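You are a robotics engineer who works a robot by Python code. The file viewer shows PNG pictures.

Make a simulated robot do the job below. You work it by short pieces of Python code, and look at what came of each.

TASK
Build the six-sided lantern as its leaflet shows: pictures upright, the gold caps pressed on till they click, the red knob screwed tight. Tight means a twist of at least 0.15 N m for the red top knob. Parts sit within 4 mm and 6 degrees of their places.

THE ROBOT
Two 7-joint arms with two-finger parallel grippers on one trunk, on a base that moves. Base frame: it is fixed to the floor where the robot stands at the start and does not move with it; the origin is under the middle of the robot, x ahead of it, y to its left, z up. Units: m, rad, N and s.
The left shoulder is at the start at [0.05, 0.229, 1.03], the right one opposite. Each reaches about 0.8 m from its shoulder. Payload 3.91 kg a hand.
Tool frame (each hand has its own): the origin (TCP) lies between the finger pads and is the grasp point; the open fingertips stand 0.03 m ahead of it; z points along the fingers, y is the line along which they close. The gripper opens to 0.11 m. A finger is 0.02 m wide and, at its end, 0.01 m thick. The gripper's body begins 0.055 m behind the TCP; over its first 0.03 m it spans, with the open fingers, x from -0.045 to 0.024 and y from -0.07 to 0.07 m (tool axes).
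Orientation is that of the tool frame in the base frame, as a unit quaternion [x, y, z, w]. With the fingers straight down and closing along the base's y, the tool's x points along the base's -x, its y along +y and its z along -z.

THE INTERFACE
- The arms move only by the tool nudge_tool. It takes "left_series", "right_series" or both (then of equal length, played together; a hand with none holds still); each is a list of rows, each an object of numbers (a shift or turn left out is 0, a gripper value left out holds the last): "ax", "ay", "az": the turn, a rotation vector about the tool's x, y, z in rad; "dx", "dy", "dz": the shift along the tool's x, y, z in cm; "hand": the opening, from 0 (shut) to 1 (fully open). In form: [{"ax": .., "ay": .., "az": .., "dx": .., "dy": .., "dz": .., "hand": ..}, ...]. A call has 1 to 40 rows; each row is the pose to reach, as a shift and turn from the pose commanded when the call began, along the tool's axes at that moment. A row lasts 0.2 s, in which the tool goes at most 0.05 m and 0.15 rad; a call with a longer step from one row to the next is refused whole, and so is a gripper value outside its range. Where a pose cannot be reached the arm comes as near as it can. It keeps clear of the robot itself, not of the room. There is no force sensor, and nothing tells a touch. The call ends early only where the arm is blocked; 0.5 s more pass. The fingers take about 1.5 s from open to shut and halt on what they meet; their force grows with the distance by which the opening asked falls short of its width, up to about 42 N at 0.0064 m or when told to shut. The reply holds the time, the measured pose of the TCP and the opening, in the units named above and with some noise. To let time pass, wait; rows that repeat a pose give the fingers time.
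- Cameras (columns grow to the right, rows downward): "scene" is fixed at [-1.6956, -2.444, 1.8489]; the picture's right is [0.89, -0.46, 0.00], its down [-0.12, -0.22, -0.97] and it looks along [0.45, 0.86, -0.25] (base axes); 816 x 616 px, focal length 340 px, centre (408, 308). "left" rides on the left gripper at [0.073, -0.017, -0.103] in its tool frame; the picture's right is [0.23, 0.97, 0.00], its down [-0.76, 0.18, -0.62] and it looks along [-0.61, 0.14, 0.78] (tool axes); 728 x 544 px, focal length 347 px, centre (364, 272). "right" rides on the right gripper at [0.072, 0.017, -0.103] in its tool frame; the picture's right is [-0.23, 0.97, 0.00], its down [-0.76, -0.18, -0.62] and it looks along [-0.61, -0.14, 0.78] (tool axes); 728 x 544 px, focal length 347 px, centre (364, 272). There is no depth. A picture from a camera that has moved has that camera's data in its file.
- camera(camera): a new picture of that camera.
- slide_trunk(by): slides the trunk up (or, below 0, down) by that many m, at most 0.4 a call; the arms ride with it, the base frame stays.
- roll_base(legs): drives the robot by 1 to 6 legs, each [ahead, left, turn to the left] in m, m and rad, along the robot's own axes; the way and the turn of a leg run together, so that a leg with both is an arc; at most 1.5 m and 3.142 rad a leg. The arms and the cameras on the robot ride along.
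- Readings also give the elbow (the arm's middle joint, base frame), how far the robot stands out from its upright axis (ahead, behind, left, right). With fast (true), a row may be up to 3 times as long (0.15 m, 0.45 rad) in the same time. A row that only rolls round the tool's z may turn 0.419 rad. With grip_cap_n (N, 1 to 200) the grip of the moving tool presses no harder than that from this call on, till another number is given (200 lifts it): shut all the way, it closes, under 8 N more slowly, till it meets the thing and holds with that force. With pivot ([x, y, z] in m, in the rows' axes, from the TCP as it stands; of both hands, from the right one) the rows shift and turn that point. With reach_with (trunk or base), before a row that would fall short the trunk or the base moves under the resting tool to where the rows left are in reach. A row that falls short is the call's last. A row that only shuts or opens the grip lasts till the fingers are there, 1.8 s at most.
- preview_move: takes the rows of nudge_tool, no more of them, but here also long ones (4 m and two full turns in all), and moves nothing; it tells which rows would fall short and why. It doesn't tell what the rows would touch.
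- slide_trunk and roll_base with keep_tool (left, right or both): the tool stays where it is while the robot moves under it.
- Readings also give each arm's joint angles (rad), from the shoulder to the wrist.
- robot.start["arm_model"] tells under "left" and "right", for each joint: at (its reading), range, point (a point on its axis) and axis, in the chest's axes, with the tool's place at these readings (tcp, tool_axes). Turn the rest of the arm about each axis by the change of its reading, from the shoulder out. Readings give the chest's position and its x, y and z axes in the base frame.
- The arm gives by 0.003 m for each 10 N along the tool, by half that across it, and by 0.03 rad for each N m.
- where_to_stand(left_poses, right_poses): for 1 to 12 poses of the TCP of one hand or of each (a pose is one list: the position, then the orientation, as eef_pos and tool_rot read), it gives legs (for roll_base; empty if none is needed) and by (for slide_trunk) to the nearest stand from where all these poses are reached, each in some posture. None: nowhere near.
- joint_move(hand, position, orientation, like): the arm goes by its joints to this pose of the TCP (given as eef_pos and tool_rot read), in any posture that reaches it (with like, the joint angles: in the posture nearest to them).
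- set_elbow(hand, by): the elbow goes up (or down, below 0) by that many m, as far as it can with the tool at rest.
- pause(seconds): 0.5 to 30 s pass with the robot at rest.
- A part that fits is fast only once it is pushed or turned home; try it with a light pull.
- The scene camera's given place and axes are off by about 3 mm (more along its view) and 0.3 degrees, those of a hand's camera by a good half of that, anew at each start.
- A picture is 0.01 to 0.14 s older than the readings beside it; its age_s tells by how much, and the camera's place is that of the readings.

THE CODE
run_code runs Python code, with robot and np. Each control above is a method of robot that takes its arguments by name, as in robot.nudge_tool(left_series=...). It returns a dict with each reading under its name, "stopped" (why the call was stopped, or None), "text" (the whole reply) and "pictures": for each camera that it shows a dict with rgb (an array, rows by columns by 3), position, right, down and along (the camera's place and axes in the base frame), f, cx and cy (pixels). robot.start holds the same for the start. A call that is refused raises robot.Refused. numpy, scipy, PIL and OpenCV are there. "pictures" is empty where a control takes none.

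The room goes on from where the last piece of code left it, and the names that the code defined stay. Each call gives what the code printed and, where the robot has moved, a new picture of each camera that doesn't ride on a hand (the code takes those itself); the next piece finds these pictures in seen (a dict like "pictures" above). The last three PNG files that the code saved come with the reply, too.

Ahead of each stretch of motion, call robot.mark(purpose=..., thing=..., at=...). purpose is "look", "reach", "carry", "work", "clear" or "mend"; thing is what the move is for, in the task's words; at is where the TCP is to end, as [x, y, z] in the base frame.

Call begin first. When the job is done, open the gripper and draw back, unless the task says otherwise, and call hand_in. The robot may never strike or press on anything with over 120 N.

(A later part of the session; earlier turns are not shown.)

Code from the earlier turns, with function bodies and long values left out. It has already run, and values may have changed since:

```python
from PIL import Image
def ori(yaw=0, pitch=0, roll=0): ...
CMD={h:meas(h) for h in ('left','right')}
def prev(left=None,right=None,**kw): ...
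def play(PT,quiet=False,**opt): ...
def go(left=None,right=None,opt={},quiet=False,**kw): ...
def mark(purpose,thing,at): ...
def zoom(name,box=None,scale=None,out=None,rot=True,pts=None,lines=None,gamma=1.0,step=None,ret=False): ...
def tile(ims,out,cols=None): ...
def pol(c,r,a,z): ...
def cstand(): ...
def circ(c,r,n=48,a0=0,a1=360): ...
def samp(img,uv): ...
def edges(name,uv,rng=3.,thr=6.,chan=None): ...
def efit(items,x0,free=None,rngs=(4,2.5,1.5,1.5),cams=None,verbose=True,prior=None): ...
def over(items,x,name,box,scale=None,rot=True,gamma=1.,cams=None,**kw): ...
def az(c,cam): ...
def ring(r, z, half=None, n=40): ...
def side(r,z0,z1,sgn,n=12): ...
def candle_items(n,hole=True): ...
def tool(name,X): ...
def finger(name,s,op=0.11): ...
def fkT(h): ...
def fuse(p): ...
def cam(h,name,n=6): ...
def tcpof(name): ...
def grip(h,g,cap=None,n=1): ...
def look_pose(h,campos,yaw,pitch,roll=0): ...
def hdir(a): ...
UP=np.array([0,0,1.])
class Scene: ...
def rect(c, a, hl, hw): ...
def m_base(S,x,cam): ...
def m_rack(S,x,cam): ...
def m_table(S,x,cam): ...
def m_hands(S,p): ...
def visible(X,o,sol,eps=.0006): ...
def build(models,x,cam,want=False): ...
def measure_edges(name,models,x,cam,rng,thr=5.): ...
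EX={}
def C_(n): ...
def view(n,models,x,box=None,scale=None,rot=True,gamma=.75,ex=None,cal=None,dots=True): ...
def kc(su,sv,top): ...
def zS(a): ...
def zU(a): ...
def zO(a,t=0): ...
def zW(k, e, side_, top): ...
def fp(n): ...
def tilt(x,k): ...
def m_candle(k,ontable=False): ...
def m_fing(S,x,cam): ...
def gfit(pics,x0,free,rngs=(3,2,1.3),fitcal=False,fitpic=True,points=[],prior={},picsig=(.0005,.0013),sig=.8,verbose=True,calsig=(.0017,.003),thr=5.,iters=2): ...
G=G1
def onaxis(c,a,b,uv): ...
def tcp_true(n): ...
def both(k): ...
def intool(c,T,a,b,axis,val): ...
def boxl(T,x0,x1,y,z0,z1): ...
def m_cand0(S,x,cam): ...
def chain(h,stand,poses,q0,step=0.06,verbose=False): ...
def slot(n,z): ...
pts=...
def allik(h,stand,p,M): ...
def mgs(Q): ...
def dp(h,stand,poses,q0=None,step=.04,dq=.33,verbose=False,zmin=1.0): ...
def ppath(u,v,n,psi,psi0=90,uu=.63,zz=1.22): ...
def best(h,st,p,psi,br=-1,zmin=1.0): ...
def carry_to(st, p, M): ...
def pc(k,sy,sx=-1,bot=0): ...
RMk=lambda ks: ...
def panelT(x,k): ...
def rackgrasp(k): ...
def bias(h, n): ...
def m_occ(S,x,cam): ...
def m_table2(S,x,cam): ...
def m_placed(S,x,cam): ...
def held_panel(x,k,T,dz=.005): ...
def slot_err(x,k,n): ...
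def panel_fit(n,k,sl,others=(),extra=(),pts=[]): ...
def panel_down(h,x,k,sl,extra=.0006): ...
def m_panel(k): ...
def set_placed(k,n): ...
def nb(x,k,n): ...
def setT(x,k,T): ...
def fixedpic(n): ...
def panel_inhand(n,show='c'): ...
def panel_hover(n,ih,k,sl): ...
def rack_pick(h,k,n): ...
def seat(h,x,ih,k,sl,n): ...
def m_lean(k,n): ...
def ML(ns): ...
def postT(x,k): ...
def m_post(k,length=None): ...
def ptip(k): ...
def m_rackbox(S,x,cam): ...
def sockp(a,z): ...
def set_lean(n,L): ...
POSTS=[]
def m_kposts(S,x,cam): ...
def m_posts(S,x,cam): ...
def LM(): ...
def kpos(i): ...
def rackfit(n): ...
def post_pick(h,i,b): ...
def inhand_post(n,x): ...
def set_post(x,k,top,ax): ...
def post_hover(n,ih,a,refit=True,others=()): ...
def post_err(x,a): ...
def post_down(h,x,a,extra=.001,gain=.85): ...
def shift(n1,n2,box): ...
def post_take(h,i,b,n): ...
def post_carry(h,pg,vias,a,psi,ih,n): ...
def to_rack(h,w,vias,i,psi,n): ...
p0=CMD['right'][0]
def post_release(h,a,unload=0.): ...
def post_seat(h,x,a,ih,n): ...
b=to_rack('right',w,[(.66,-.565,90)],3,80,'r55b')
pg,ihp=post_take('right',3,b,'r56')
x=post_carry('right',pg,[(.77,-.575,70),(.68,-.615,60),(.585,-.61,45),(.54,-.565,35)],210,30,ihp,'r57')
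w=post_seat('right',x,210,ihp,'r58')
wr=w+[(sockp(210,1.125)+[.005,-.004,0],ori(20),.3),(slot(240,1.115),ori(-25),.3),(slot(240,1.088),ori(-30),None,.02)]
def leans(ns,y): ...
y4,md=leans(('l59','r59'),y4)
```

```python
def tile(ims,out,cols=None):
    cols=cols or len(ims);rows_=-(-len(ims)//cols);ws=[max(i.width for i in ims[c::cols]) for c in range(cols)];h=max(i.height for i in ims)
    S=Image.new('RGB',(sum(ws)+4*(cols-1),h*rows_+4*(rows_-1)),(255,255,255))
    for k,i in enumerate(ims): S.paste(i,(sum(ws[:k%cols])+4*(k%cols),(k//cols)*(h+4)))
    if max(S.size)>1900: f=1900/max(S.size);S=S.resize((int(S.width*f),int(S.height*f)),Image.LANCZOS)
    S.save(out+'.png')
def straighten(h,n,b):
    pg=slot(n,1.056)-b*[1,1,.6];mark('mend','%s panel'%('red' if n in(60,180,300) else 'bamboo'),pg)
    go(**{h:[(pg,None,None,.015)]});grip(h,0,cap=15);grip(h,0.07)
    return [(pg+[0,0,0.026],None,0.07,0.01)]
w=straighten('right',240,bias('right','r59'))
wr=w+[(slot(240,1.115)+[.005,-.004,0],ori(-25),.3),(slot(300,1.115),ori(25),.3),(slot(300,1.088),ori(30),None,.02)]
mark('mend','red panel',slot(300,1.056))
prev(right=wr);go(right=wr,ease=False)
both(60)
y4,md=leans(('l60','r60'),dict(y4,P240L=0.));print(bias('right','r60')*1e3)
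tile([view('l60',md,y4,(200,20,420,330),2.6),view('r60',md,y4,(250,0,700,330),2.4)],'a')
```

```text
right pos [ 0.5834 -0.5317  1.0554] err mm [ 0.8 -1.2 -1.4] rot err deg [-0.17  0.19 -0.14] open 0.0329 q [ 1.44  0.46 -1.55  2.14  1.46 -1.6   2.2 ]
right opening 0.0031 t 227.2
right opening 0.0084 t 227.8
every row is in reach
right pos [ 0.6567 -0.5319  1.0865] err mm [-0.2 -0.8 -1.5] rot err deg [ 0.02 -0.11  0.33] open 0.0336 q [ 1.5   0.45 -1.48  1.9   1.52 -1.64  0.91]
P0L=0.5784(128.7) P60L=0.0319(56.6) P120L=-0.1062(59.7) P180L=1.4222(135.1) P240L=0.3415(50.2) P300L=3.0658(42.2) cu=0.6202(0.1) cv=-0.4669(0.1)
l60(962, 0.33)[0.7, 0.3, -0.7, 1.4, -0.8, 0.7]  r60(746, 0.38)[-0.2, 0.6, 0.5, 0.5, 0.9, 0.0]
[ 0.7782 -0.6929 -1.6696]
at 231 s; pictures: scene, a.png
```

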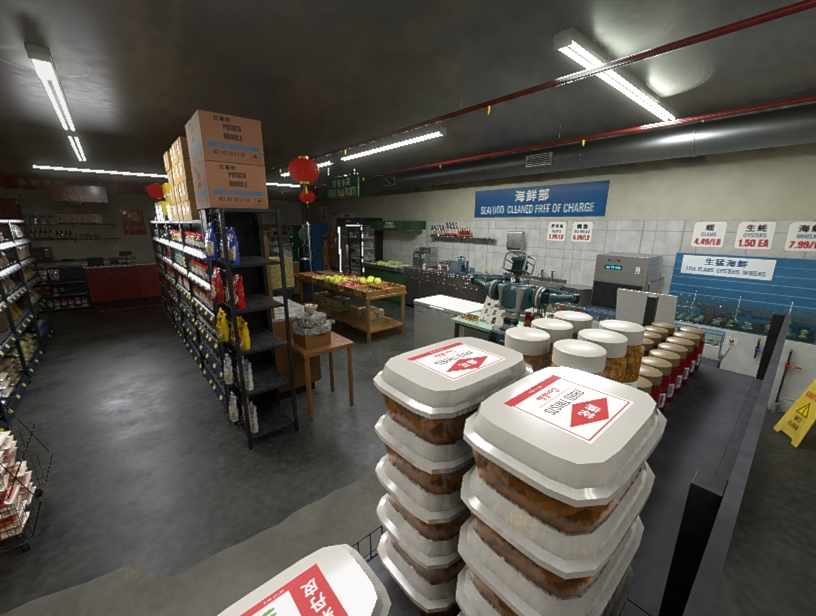

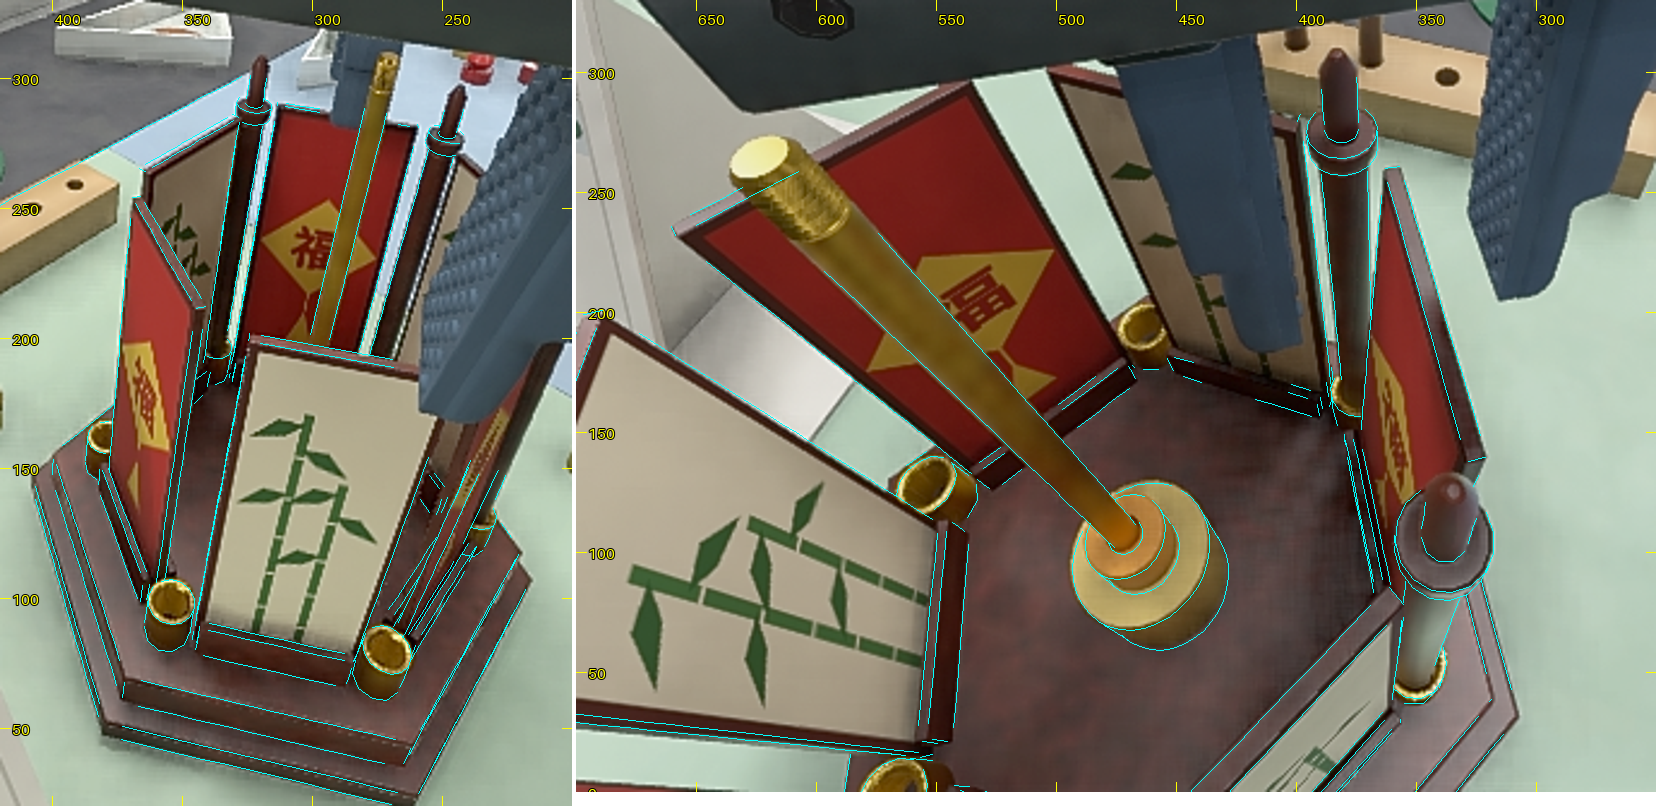

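```python
w=straighten('right',300,bias('right','r60'))
PARK={'right':(np.array([0.62,-0.72,1.16]),ori(72,18))}
mark('clear','red panel',PARK['right'][0])
wr=w+[(slot(300,1.12),None,.3),(slot(300,1.15)+[-.005,-.06,0],ori(45,5),.6),PARK['right']]
prev(right=wr);go(right=wr,ease=False)
for n in range(0,360,60): set_lean(n,0.)
mark('reach','post',kpos(0))
wl=[([0.66,-0.345,1.18],ori(-85,10),.22),([0.80,-0.37,1.17],ori(-115)),(kpos(0)+[0,0,.06],ori(-125)),(kpos(0)+[0,0,.033],None,None,.02)]
r=prev(left=wl);assert 'every row' in r['text']
go(left=wl)
both(61)
y4,md=leans(('r61',),dict(y4,P300L=0.,P180L=0.))
b=rackfit('l61')
tile([view('r61',md,y4,(200,50,560,340),2.6),view('l61',LM(),G,(150,0,500,330),2.4)],'a')
```

```text
right pos [ 0.657  -0.5311  1.0555] err mm [ 0.8 -0.7 -1.5] rot err deg [ 0.02 -0.11  0.28] open 0.0336 q [ 1.44  0.45 -1.52  1.89  1.46 -1.6   0.91]
right opening 0.0028 t 234.2
right opening 0.0075 t 234.8
every row is in reach
right pos [ 0.6203 -0.7199  1.1596] err mm [ 0.3  0.1 -0.4] rot err deg [0.1 0.1 0.1] open 0.0658 q [ 1.47  1.29 -1.2   2.22  1.81 -1.5  -0.3 ]
every row is in reach
left pos [ 0.8666 -0.3804  1.0837] err mm [ 2.  -0.1 -0.1] rot err deg [ 0.32  0.12 -0.02] open 0.0239 q [ 1.66  0.19 -1.78  0.88  1.76 -1.48 -1.51]
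P0L=0.1661(229.6) P60L=0.5463(800.9) P120L=-0.1062(1500.0) P180L=0.0007(1500.0) P240L=-0.9475(1126.7) P300L=-0.1860(96.1) cu=0.6198(0.2) cv=-0.4668(0.3)
r61(618, 0.32)[-0.7, 0.3, -0.2, -0.1, 0.1, 0.3]
ku=0.8646(0.2) kv=-0.4802(0.2)
l61(179, 0.43)[-0.2, 0.1, 0.1, -0.4, -0.8, -0.5]
bias [ 1.7936 -0.6248 -0.3551]
at 241 s; pictures: scene, a.png
```

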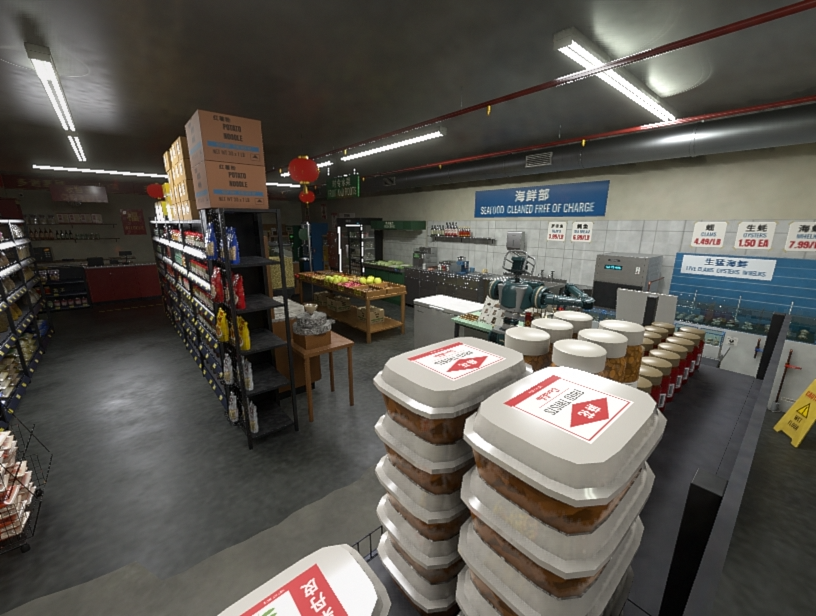

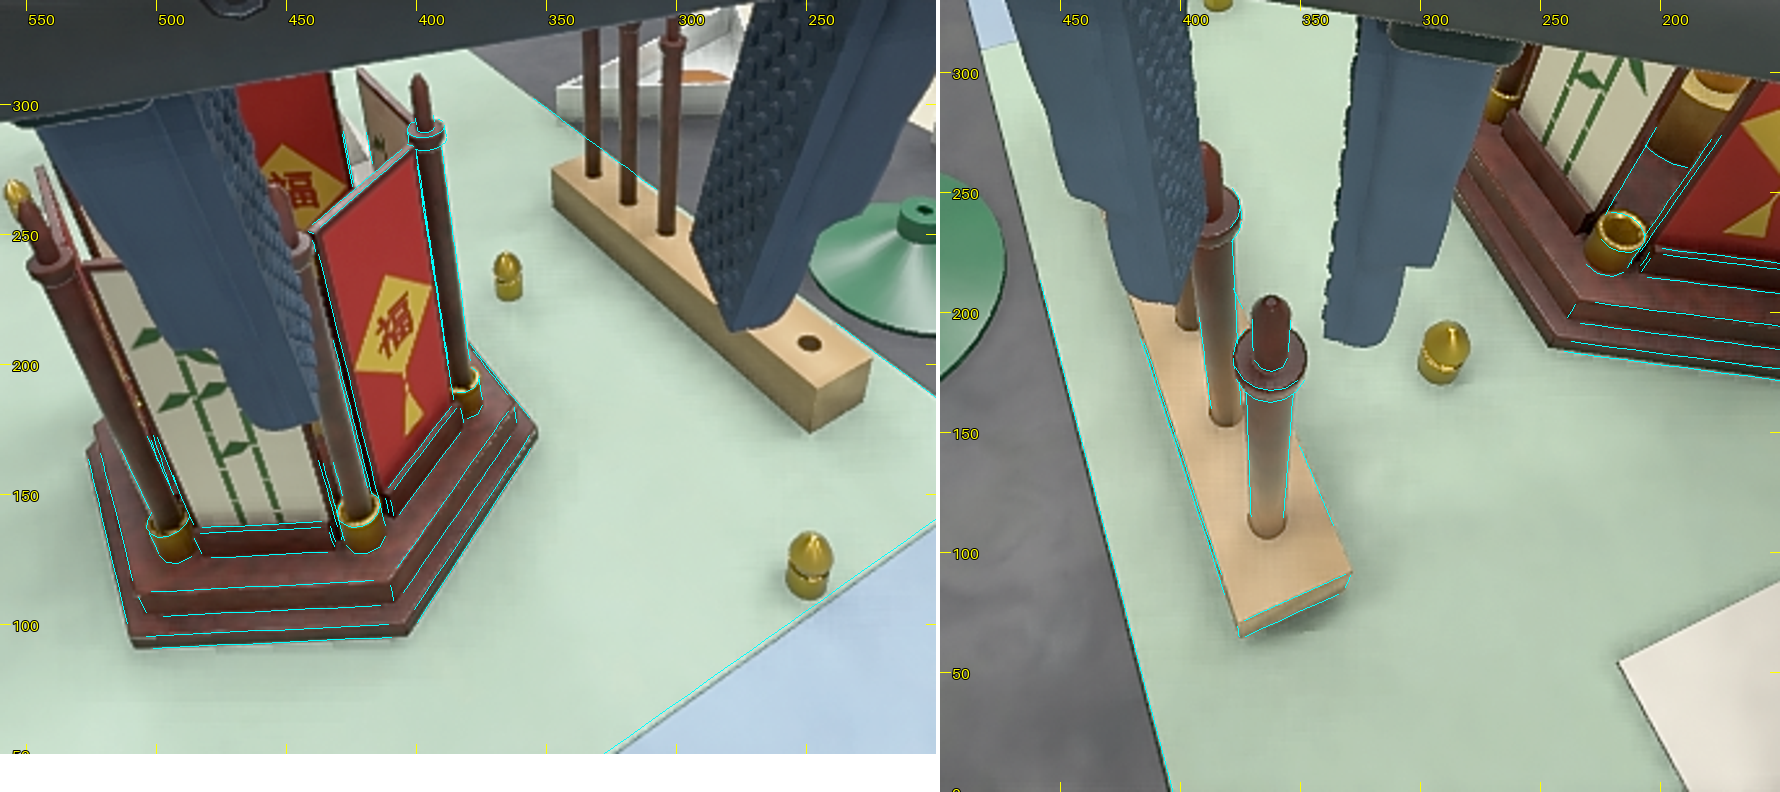

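```python
def arc(a,r=.112): return tuple(pol((G['cu'],G['cv']),r,a,0)[:2])
pg,ihp=post_take('left',0,b,'l62')
x=post_carry('left',pg,[(.76,-.385,-105),(*arc(60),-85),(*arc(90),-65),(*arc(120),-45)],150,-30,ihp,'l63')
view('l63',LM(),x,(180,0,580,330),2.5).save('b.png')
```

```text
left pos [ 0.8637 -0.3795  1.0512] err mm [0.8 0.1 0.1] rot err deg [ 0.36  0.02 -0.02] open 0.0239 q [ 1.62  0.2  -1.83  0.89  1.77 -1.41 -1.5 ]
left opening 0.0067 t 243.0
in hand [ 0.0964  0.8426 32.3233] [   4.9505   -1.8527 -999.986 ]
every row is in reach
left pos [ 0.5491 -0.4244  1.108 ] err mm [2.6 0.4 0. ] rot err deg [ 0.21 -0.08  0.2 ] open 0.0067 q [ 2.03  0.42 -1.89  2.27  1.83 -1.22  1.22]
cu=0.6204(0.2) cv=-0.4677(0.2) a0=-0.0129(76.1)
l63(474, 0.51)[-0.6, -0.3, 0.5, 0.7, 1.1, -0.4]
post bottom - socket floor mm [ 2.72  0.57 27.11] lean deg [-0.23 -0.12]
at 248 s; pictures: scene, a.png, b.png
```

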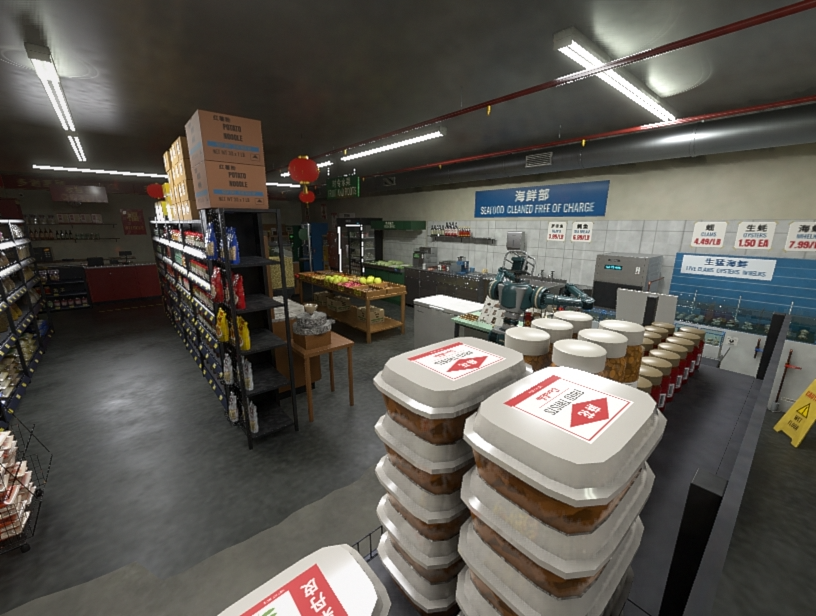

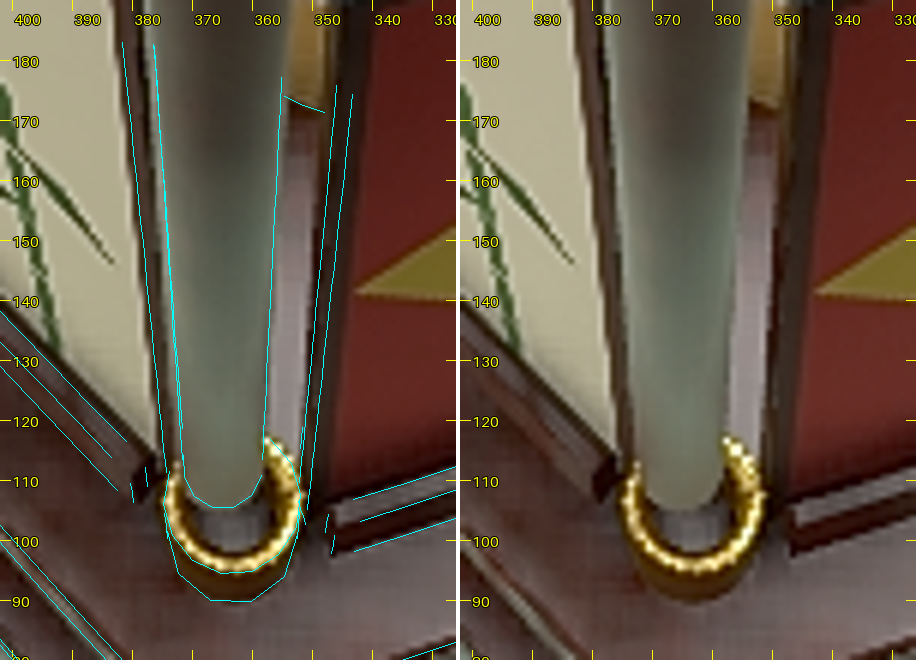

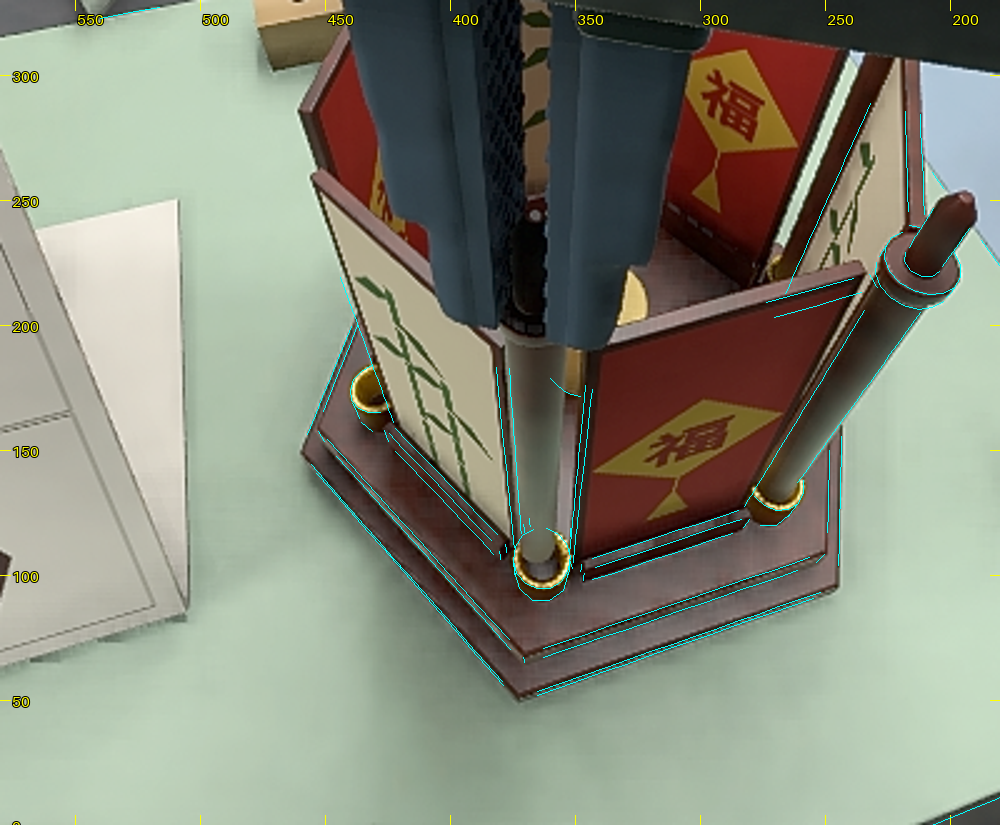

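```python
import inspect
w=post_seat('left',x,150,ihp,'l64')
vias=[(*arc(125),-50),(*arc(90),-75),(*arc(60),-95),(.76,-.39,-105)]
print(np.round(vias,3))
b=to_rack('left',w,vias,1,-105,'l65')
tile([view('l65',[m_rackbox,m_kposts],G,(300,60,430,220),5)],'a')
```

```text
post bottom - socket floor mm [ 2.72  0.57 27.11] lean deg [-0.23 -0.12]
left pos [ 0.5455 -0.4246  1.0807] err mm [ 0.7  0.4 -0.4] rot err deg [ 0.34 -0.14  0.2 ] open 0.0067 q [ 1.98  0.4  -1.95  2.28  1.74 -1.18  1.26]
cu=0.6202(0.2) cv=-0.4674(0.2) a0=-0.0123(75.9)
l64(405, 0.57)[-0.4, 0.1, 0.3, -0.1, 0.7, -0.2]
post bottom - socket floor mm [-0.13  0.03  0.44] lean deg [-0.2  -0.08]
post bottom - socket floor mm [-0.13  0.03  0.44] lean deg [-0.2  -0.08]
[[   0.556   -0.376  -50.   ]
 [   0.62    -0.355  -75.   ]
 [   0.676   -0.37   -95.   ]
 [   0.76    -0.39  -105.   ]]
every row is in reach
left pos [ 0.8661 -0.4204  1.0834] err mm [ 1.4 -0.1 -0.4] rot err deg [ 0.14  0.22 -0.11] open 0.0248 q [ 1.66  0.08 -1.79  0.78  1.78 -1.49 -1.15]
ku=0.8646(0.2) kv=-0.4804(0.2)
l65(212, 0.47)[-0.8, 0.3, -0.1, 0.8, -1.3, -0.6]
bias [ 0.5277 -0.2065 -0.1542]
at 254 s; pictures: scene, a.png
```

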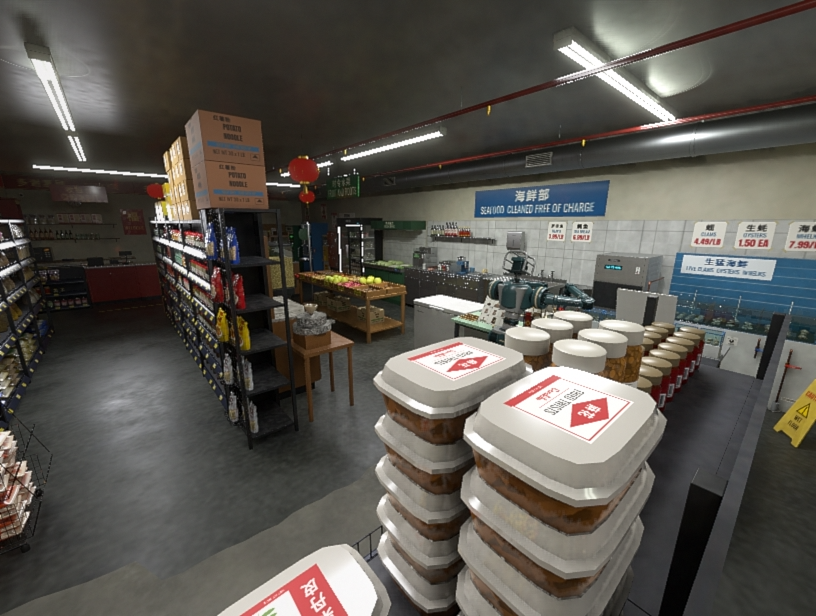

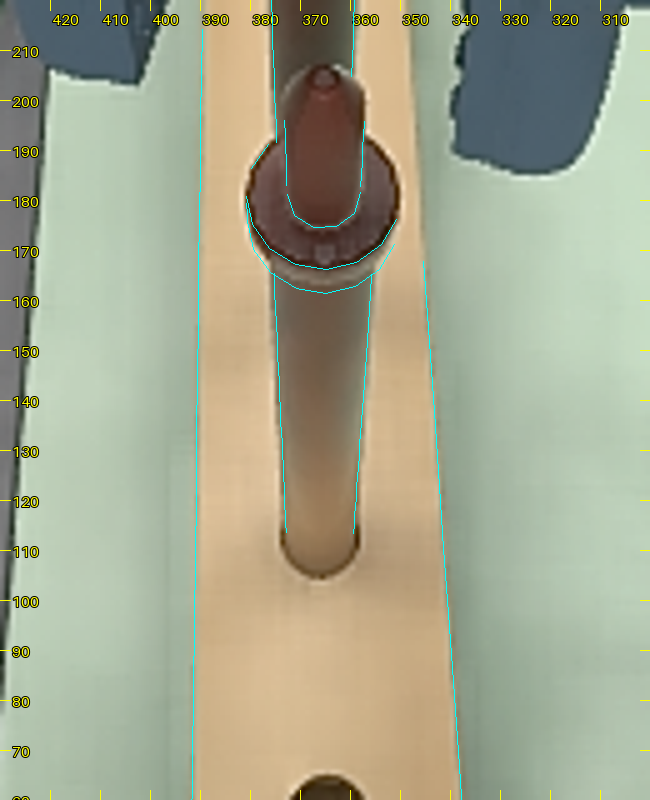

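```python
pg,ihp=post_take('left',1,b,'l66')
x=post_carry('left',pg,[(.76,-.385,-100),(*arc(60),-92)],90,-90,ihp,'l67')
```

```text
left pos [ 0.8655 -0.4202  1.0503] err mm [ 1.3 -0.1 -0.7] rot err deg [0.14 0.22 0.06] open 0.0248 q [ 1.6   0.08 -1.82  0.77  1.78 -1.42 -1.15]
left opening 0.0067 t 256.5
in hand [ 0.1143 -0.4458 31.8226] [   0.9771   -4.6015 -999.9889]
every row is in reach
left pos [ 0.6213 -0.3812  1.1063] err mm [ 1.2  1.1 -1.7] rot err deg [ 0.16 -0.02  0.24] open 0.0067 q [ 1.91  0.6  -1.86  2.11  1.77 -1.35 -0.12]
cu=0.6203(0.1) cv=-0.4680(0.1) a0=-0.0130(73.3)
l67(627, 0.34)[0.1, 1.1, -0.8, -0.7, -0.6, 1.8]
post bottom - socket floor mm [ 1.67  1.42 28.27] lean deg [-0.04 -0.04]
at 260 s; pictures: scene, a.png
```

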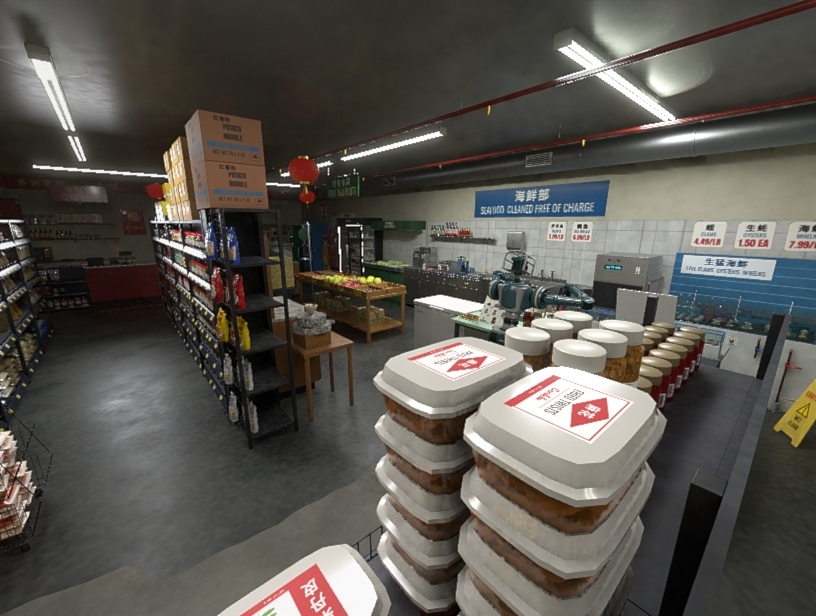

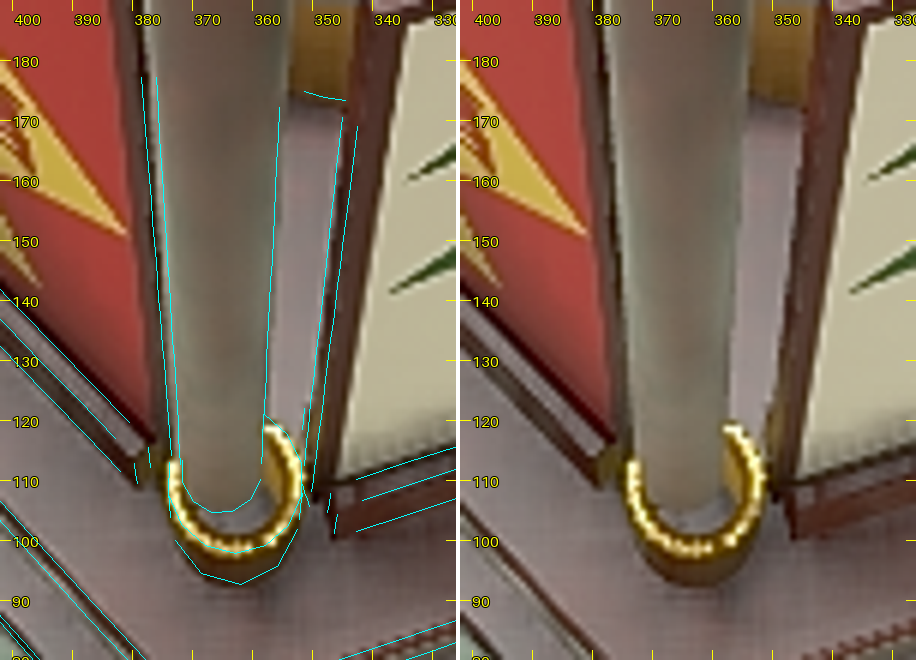

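```python
w=post_seat('left',x,90,ihp,'l68')
vias=[(*arc(60),-95),(.77,-.42,-100)]
print(best('left',cstand(),sockp(30,1.108),-150),best('left',cstand(),kpos(2),-100),best('left',cstand(),kpos(2),-110))
b=to_rack('left',w,vias,2,-105,'l69')
tile([view('l69',[m_rackbox,m_kposts],G,(300,60,430,220),5)],'a')
```

```text
post bottom - socket floor mm [ 1.67  1.42 28.27] lean deg [-0.04 -0.04]
left pos [ 0.6199 -0.3832  1.0793] err mm [ 1.1  0.2 -0.6] rot err deg [ 0.1  -0.11  0.24] open 0.0067 q [ 1.86  0.59 -1.89  2.11  1.7  -1.31 -0.1 ]
cu=0.6202(0.1) cv=-0.4681(0.1) a0=0.0218(72.2)
l68(573, 0.36)[-0.0, 0.5, -0.3, 0.4, -0.6, 0.7]
post bottom - socket floor mm [ 0.71 -0.4   0.36] lean deg [-0.12 -0.02]
post bottom - socket floor mm [ 0.71 -0.4   0.36] lean deg [-0.12 -0.02]
(0.65, array([ 1.92,  0.4 , -1.92,  1.77,  1.86, -1.32, -1.34]), array([ 0.59, -0.15,  1.37])) (0.37, array([ 1.51, -0.03, -1.57,  0.66,  1.53, -1.52, -1.05]), array([ 0.62, -0.28,  1.26])) (0.37, array([ 1.51, -0.03, -1.57,  0.66,  1.53, -1.52, -1.22]), array([ 0.62, -0.28,  1.26]))
every row is in reach
left pos [ 0.8662 -0.4594  1.0843] err mm [1.5 0.9 0.5] rot err deg [-0.16  0.04  0.06] open 0.0238 q [ 1.64 -0.05 -1.79  0.64  1.8  -1.49 -1.16]
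ku=0.8646(0.2) kv=-0.4802(0.3)
l69(132, 0.47)[-0.4, 0.3, 0.1, -0.2, -0.7, -0.5]
bias [1.3132 0.3197 0.3269]
at 265 s; pictures: scene, a.png
```

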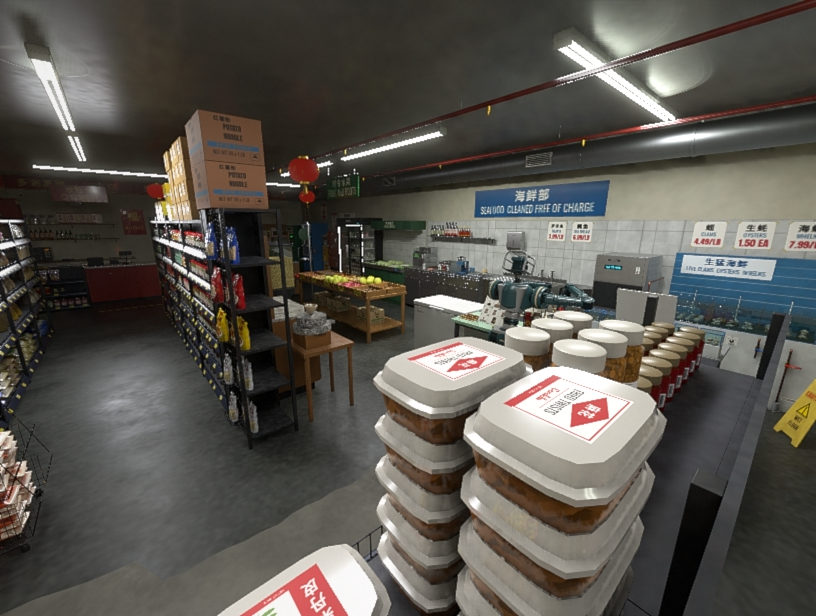

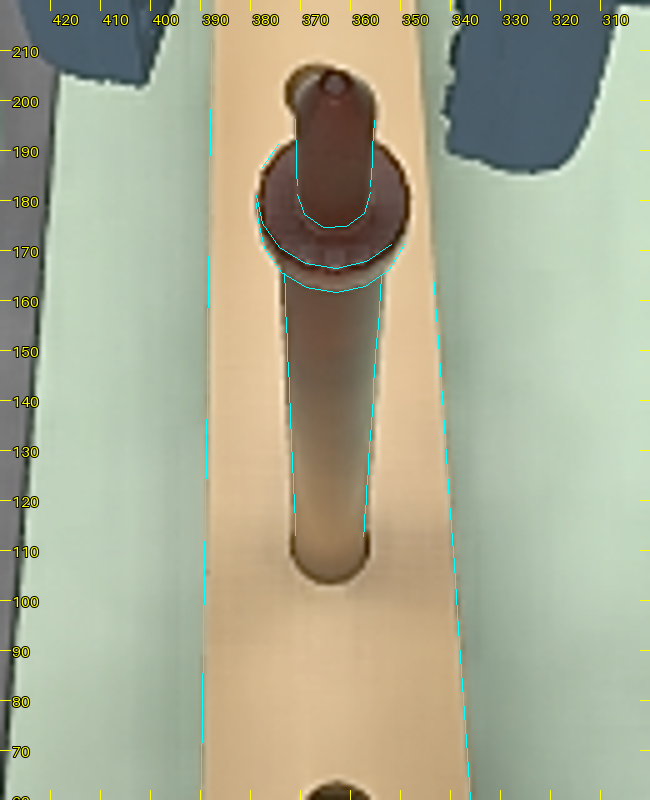

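```python
pg,ihp=post_take('left',2,b,'l70')
x=post_carry('left',pg,[(.79,-.425,-128)],30,-150,ihp,'l71')
```

```text
left pos [ 0.8647 -0.4607  1.0503] err mm [ 1.4 -0.1 -0.3] rot err deg [ 0.06 -0.1   0.06] open 0.0238 q [ 1.58 -0.06 -1.8   0.64  1.76 -1.44 -1.15]
left opening 0.0069 t 267.2
in hand [ 0.9458 -0.3999 31.5356] [   1.7672   -0.3511 -999.9984]
every row is in reach
left pos [ 0.6959 -0.4251  1.1078] err mm [ 2.2 -0.3 -0.2] rot err deg [-0.24  0.08 -0.29] open 0.0069 q [ 1.8   0.42 -1.77  1.75  1.76 -1.43 -1.32]
cu=0.6195(0.1) cv=-0.4673(0.1) a0=-0.0439(75.7)
l71(529, 0.36)[-1.1, -0.5, -0.3, -0.2, -0.7, -1.8]
post bottom - socket floor mm [ 2.22  0.4  28.43] lean deg [0.22 0.2 ]
at 270 s; pictures: scene, a.png
```

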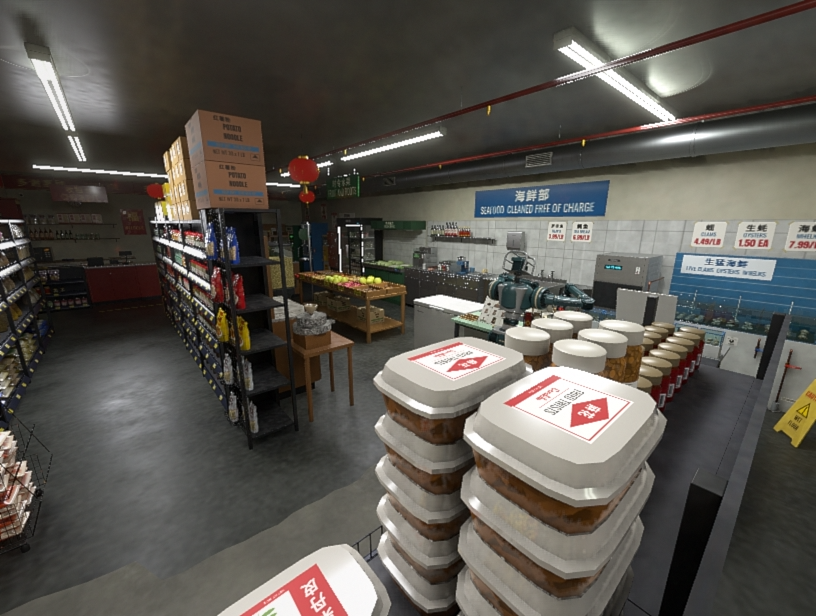

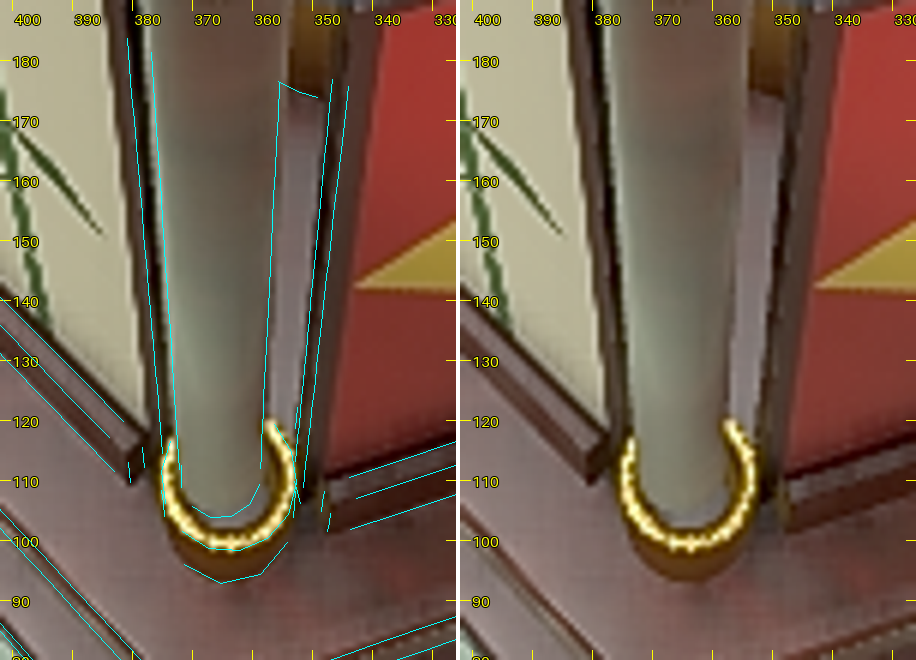

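```python
w=post_seat('left',x,30,ihp,'l72')
p=CMD['left'][0]
go(left=w+[(p+[0,0,.075],None,0.22,.025)],ease=False)
both(73)
tile([zoom('l73',(0,0,728,544),1.3,ret=True),zoom('r73',(0,0,728,544),1.3,ret=True)],'a')
```

```text
post bottom - socket floor mm [ 2.22  0.4  28.43] lean deg [0.22 0.2 ]
left pos [ 0.6925 -0.4255  1.0798] err mm [1.2 0.1 0. ] rot err deg [ 0.14 -0.15 -0.08] open 0.0069 q [ 1.76  0.42 -1.81  1.77  1.7  -1.38 -1.3 ]
cu=0.6196(0.1) cv=-0.4674(0.1) a0=-0.0616(72.8)
l72(505, 0.37)[-0.9, -0.2, -0.6, -1.3, -0.3, 0.0]
post bottom - socket floor mm [0.48 1.07 0.8 ] lean deg [-0.11 -0.12]
post bottom - socket floor mm [0.48 1.07 0.8 ] lean deg [-0.11 -0.12]
left pos [ 0.6917 -0.4249  1.1551] err mm [0.5 0.7 0.3] rot err deg [ 0.14 -0.15 -0.08] open 0.0248 q [ 1.87  0.42 -1.72  1.75  1.83 -1.5  -1.33]
at 274 s; pictures: scene, a.png
```

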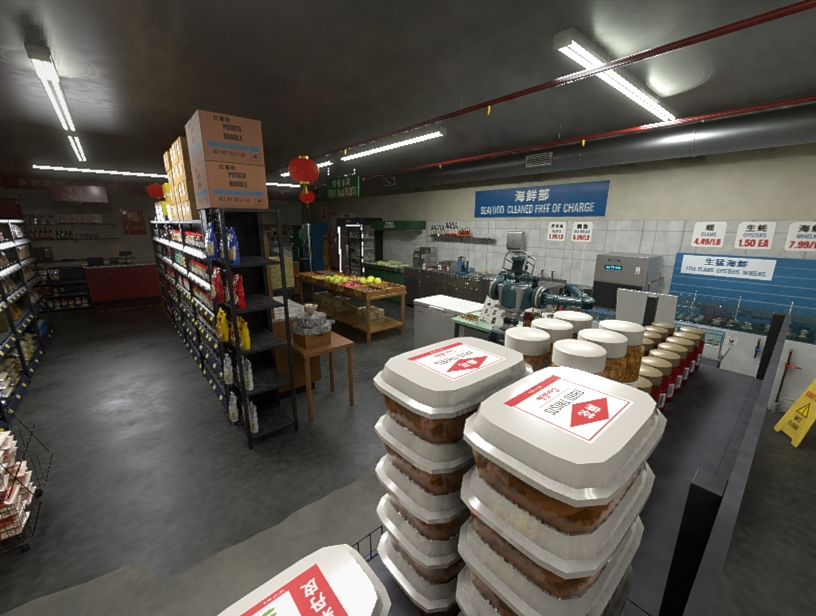

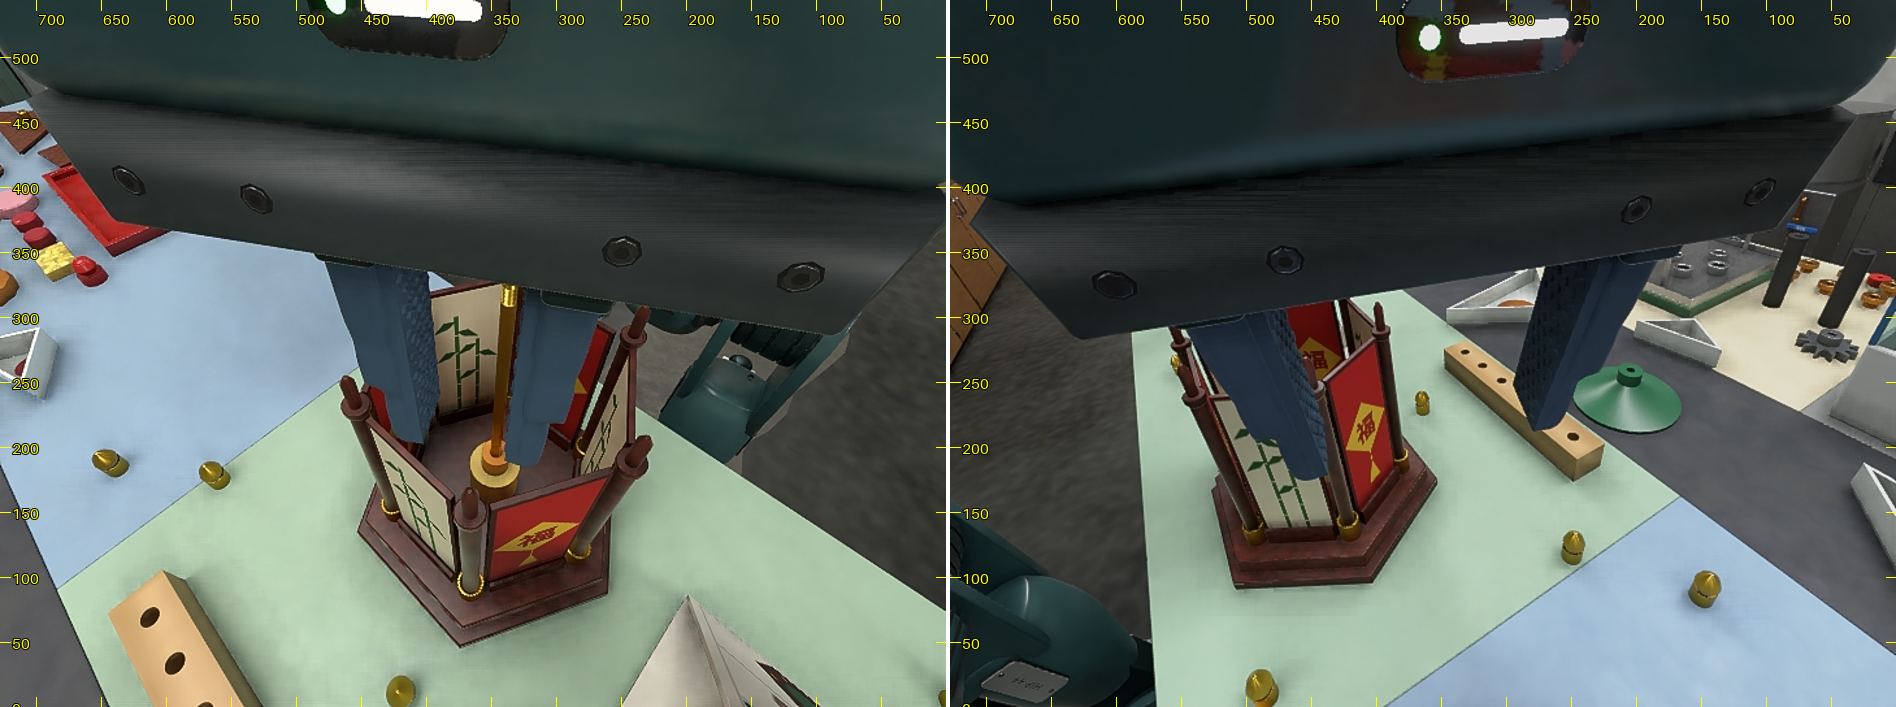

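```python
print(POSTS, [k for k in y4 if k.endswith('L')], {k:round(float(y4[k]),2) for k in y4 if k.endswith('L')})
y5,md=leans(['l73','r73'],y4)
tile([view('l73',md,y5,(220,40,470,330),3.6),view('r73',md,y5,(330,80,580,330),3.6)],'a')
```

```text
['S330', 'S270', 'S210', 'S150', 'S90', 'S30'] ['P300L', 'P60L', 'P180L', 'P0L', 'P120L', 'P240L'] {'P300L': -0.19, 'P60L': 0.55, 'P180L': 0.0, 'P0L': 0.17, 'P120L': -0.11, 'P240L': -0.95}
P0L=0.1654(72.5) P60L=0.0354(65.2) P120L=0.1394(163.4) P180L=0.0017(1500.0) P240L=-2.4829(978.6) P300L=-0.2332(94.5) cu=0.6196(0.1) cv=-0.4673(0.1)
l73(707, 0.37)[-0.3, -0.2, -0.2, -1.2, -1.2, -0.7]  r73(634, 0.33)[-0.6, 0.3, -0.4, -0.4, 0.1, 0.2]
at 274 s; pictures: a.png
```

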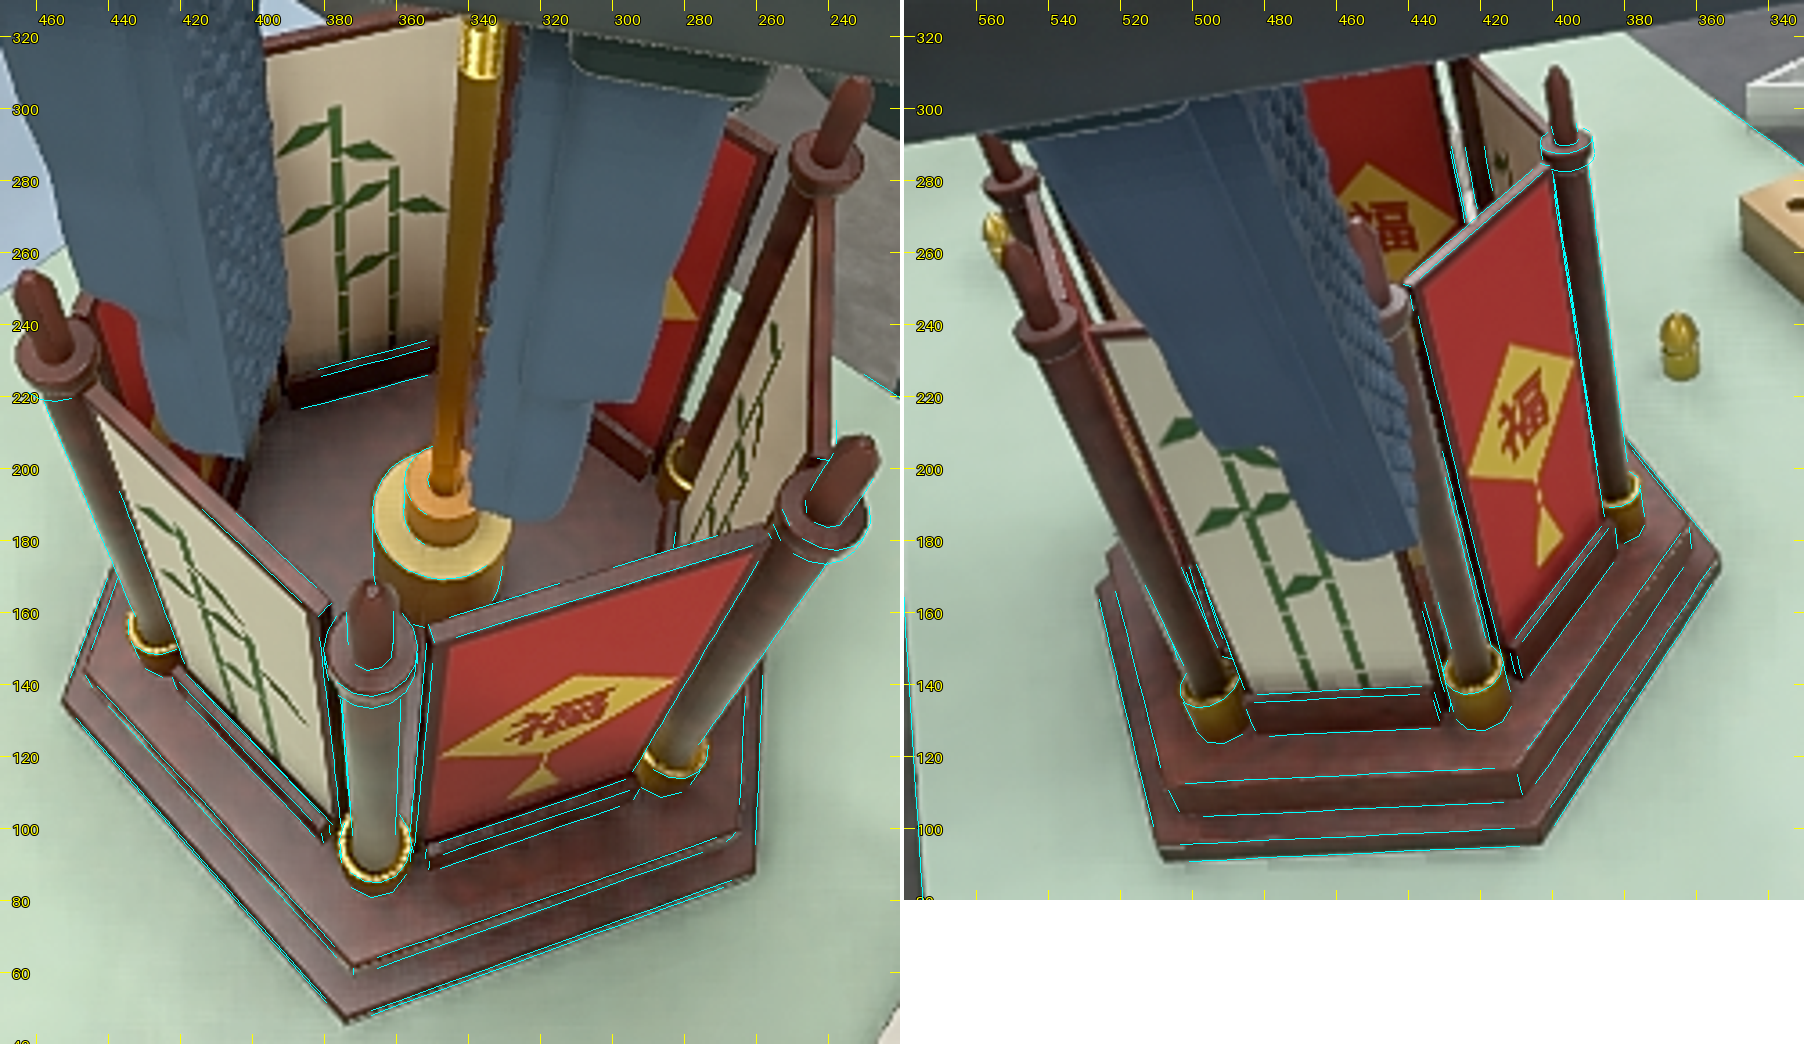

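```python
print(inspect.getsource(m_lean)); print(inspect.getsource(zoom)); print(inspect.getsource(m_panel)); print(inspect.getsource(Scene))
def ptop(n,L=0):
    c=slot(n,1.0453)+hdir(n)*np.tan(np.radians(L))*.1655;t=hdir(n+90)*G['pw']/2;d=hdir(n)*G['pt']/2
    return [c+t+d,c-t+d,c-t-d,c+t-d,c+t+d]
Ls=[ptop(n) for n in range(0,360,60)]
pts=[sockp(a,1.0726) for a in range(30,360,60)]
tile([zoom(C_('l73'),(220,140,480,330),3.6,ret=True,lines=Ls,pts=pts),zoom(C_('r73'),(380,200,580,330),4.6,ret=True,lines=Ls,pts=pts)],'a')
```

```text
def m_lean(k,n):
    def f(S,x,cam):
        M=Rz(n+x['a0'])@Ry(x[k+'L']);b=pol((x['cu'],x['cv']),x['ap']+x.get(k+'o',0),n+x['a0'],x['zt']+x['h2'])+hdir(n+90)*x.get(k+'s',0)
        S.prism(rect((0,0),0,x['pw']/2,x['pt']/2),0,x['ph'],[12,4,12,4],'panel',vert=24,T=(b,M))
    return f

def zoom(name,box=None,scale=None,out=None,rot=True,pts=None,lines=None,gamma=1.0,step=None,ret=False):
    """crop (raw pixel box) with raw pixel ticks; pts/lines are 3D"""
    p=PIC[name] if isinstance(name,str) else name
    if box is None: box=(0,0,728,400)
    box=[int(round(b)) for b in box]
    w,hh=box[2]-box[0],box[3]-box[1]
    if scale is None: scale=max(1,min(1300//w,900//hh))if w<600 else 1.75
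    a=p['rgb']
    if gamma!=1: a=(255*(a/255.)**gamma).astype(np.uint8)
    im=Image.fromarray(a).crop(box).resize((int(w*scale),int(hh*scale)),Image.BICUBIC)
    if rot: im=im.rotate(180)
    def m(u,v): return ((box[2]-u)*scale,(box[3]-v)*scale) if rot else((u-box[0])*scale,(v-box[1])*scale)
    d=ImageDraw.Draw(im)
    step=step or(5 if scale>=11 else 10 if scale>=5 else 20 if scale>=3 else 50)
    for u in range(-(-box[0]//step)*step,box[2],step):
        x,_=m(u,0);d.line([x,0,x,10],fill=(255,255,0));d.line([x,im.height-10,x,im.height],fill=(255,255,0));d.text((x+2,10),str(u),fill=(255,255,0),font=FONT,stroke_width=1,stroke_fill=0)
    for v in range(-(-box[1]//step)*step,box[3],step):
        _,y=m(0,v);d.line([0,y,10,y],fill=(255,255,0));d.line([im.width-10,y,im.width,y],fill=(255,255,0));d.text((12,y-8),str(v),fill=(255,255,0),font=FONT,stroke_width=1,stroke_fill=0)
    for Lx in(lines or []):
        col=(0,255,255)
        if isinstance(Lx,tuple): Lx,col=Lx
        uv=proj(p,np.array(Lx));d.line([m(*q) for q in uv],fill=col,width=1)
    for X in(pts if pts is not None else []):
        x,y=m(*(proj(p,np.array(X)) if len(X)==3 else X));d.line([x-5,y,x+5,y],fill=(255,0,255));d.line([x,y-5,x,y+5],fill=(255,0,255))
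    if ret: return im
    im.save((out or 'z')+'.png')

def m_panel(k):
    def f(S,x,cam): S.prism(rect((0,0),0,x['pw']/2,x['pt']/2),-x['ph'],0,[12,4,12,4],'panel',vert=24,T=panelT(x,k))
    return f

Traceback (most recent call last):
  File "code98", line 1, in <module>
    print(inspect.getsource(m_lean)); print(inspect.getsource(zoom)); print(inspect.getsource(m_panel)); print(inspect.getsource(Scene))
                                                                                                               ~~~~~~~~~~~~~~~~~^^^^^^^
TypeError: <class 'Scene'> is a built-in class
at 274 s; pictures: none, as the robot has not moved
```

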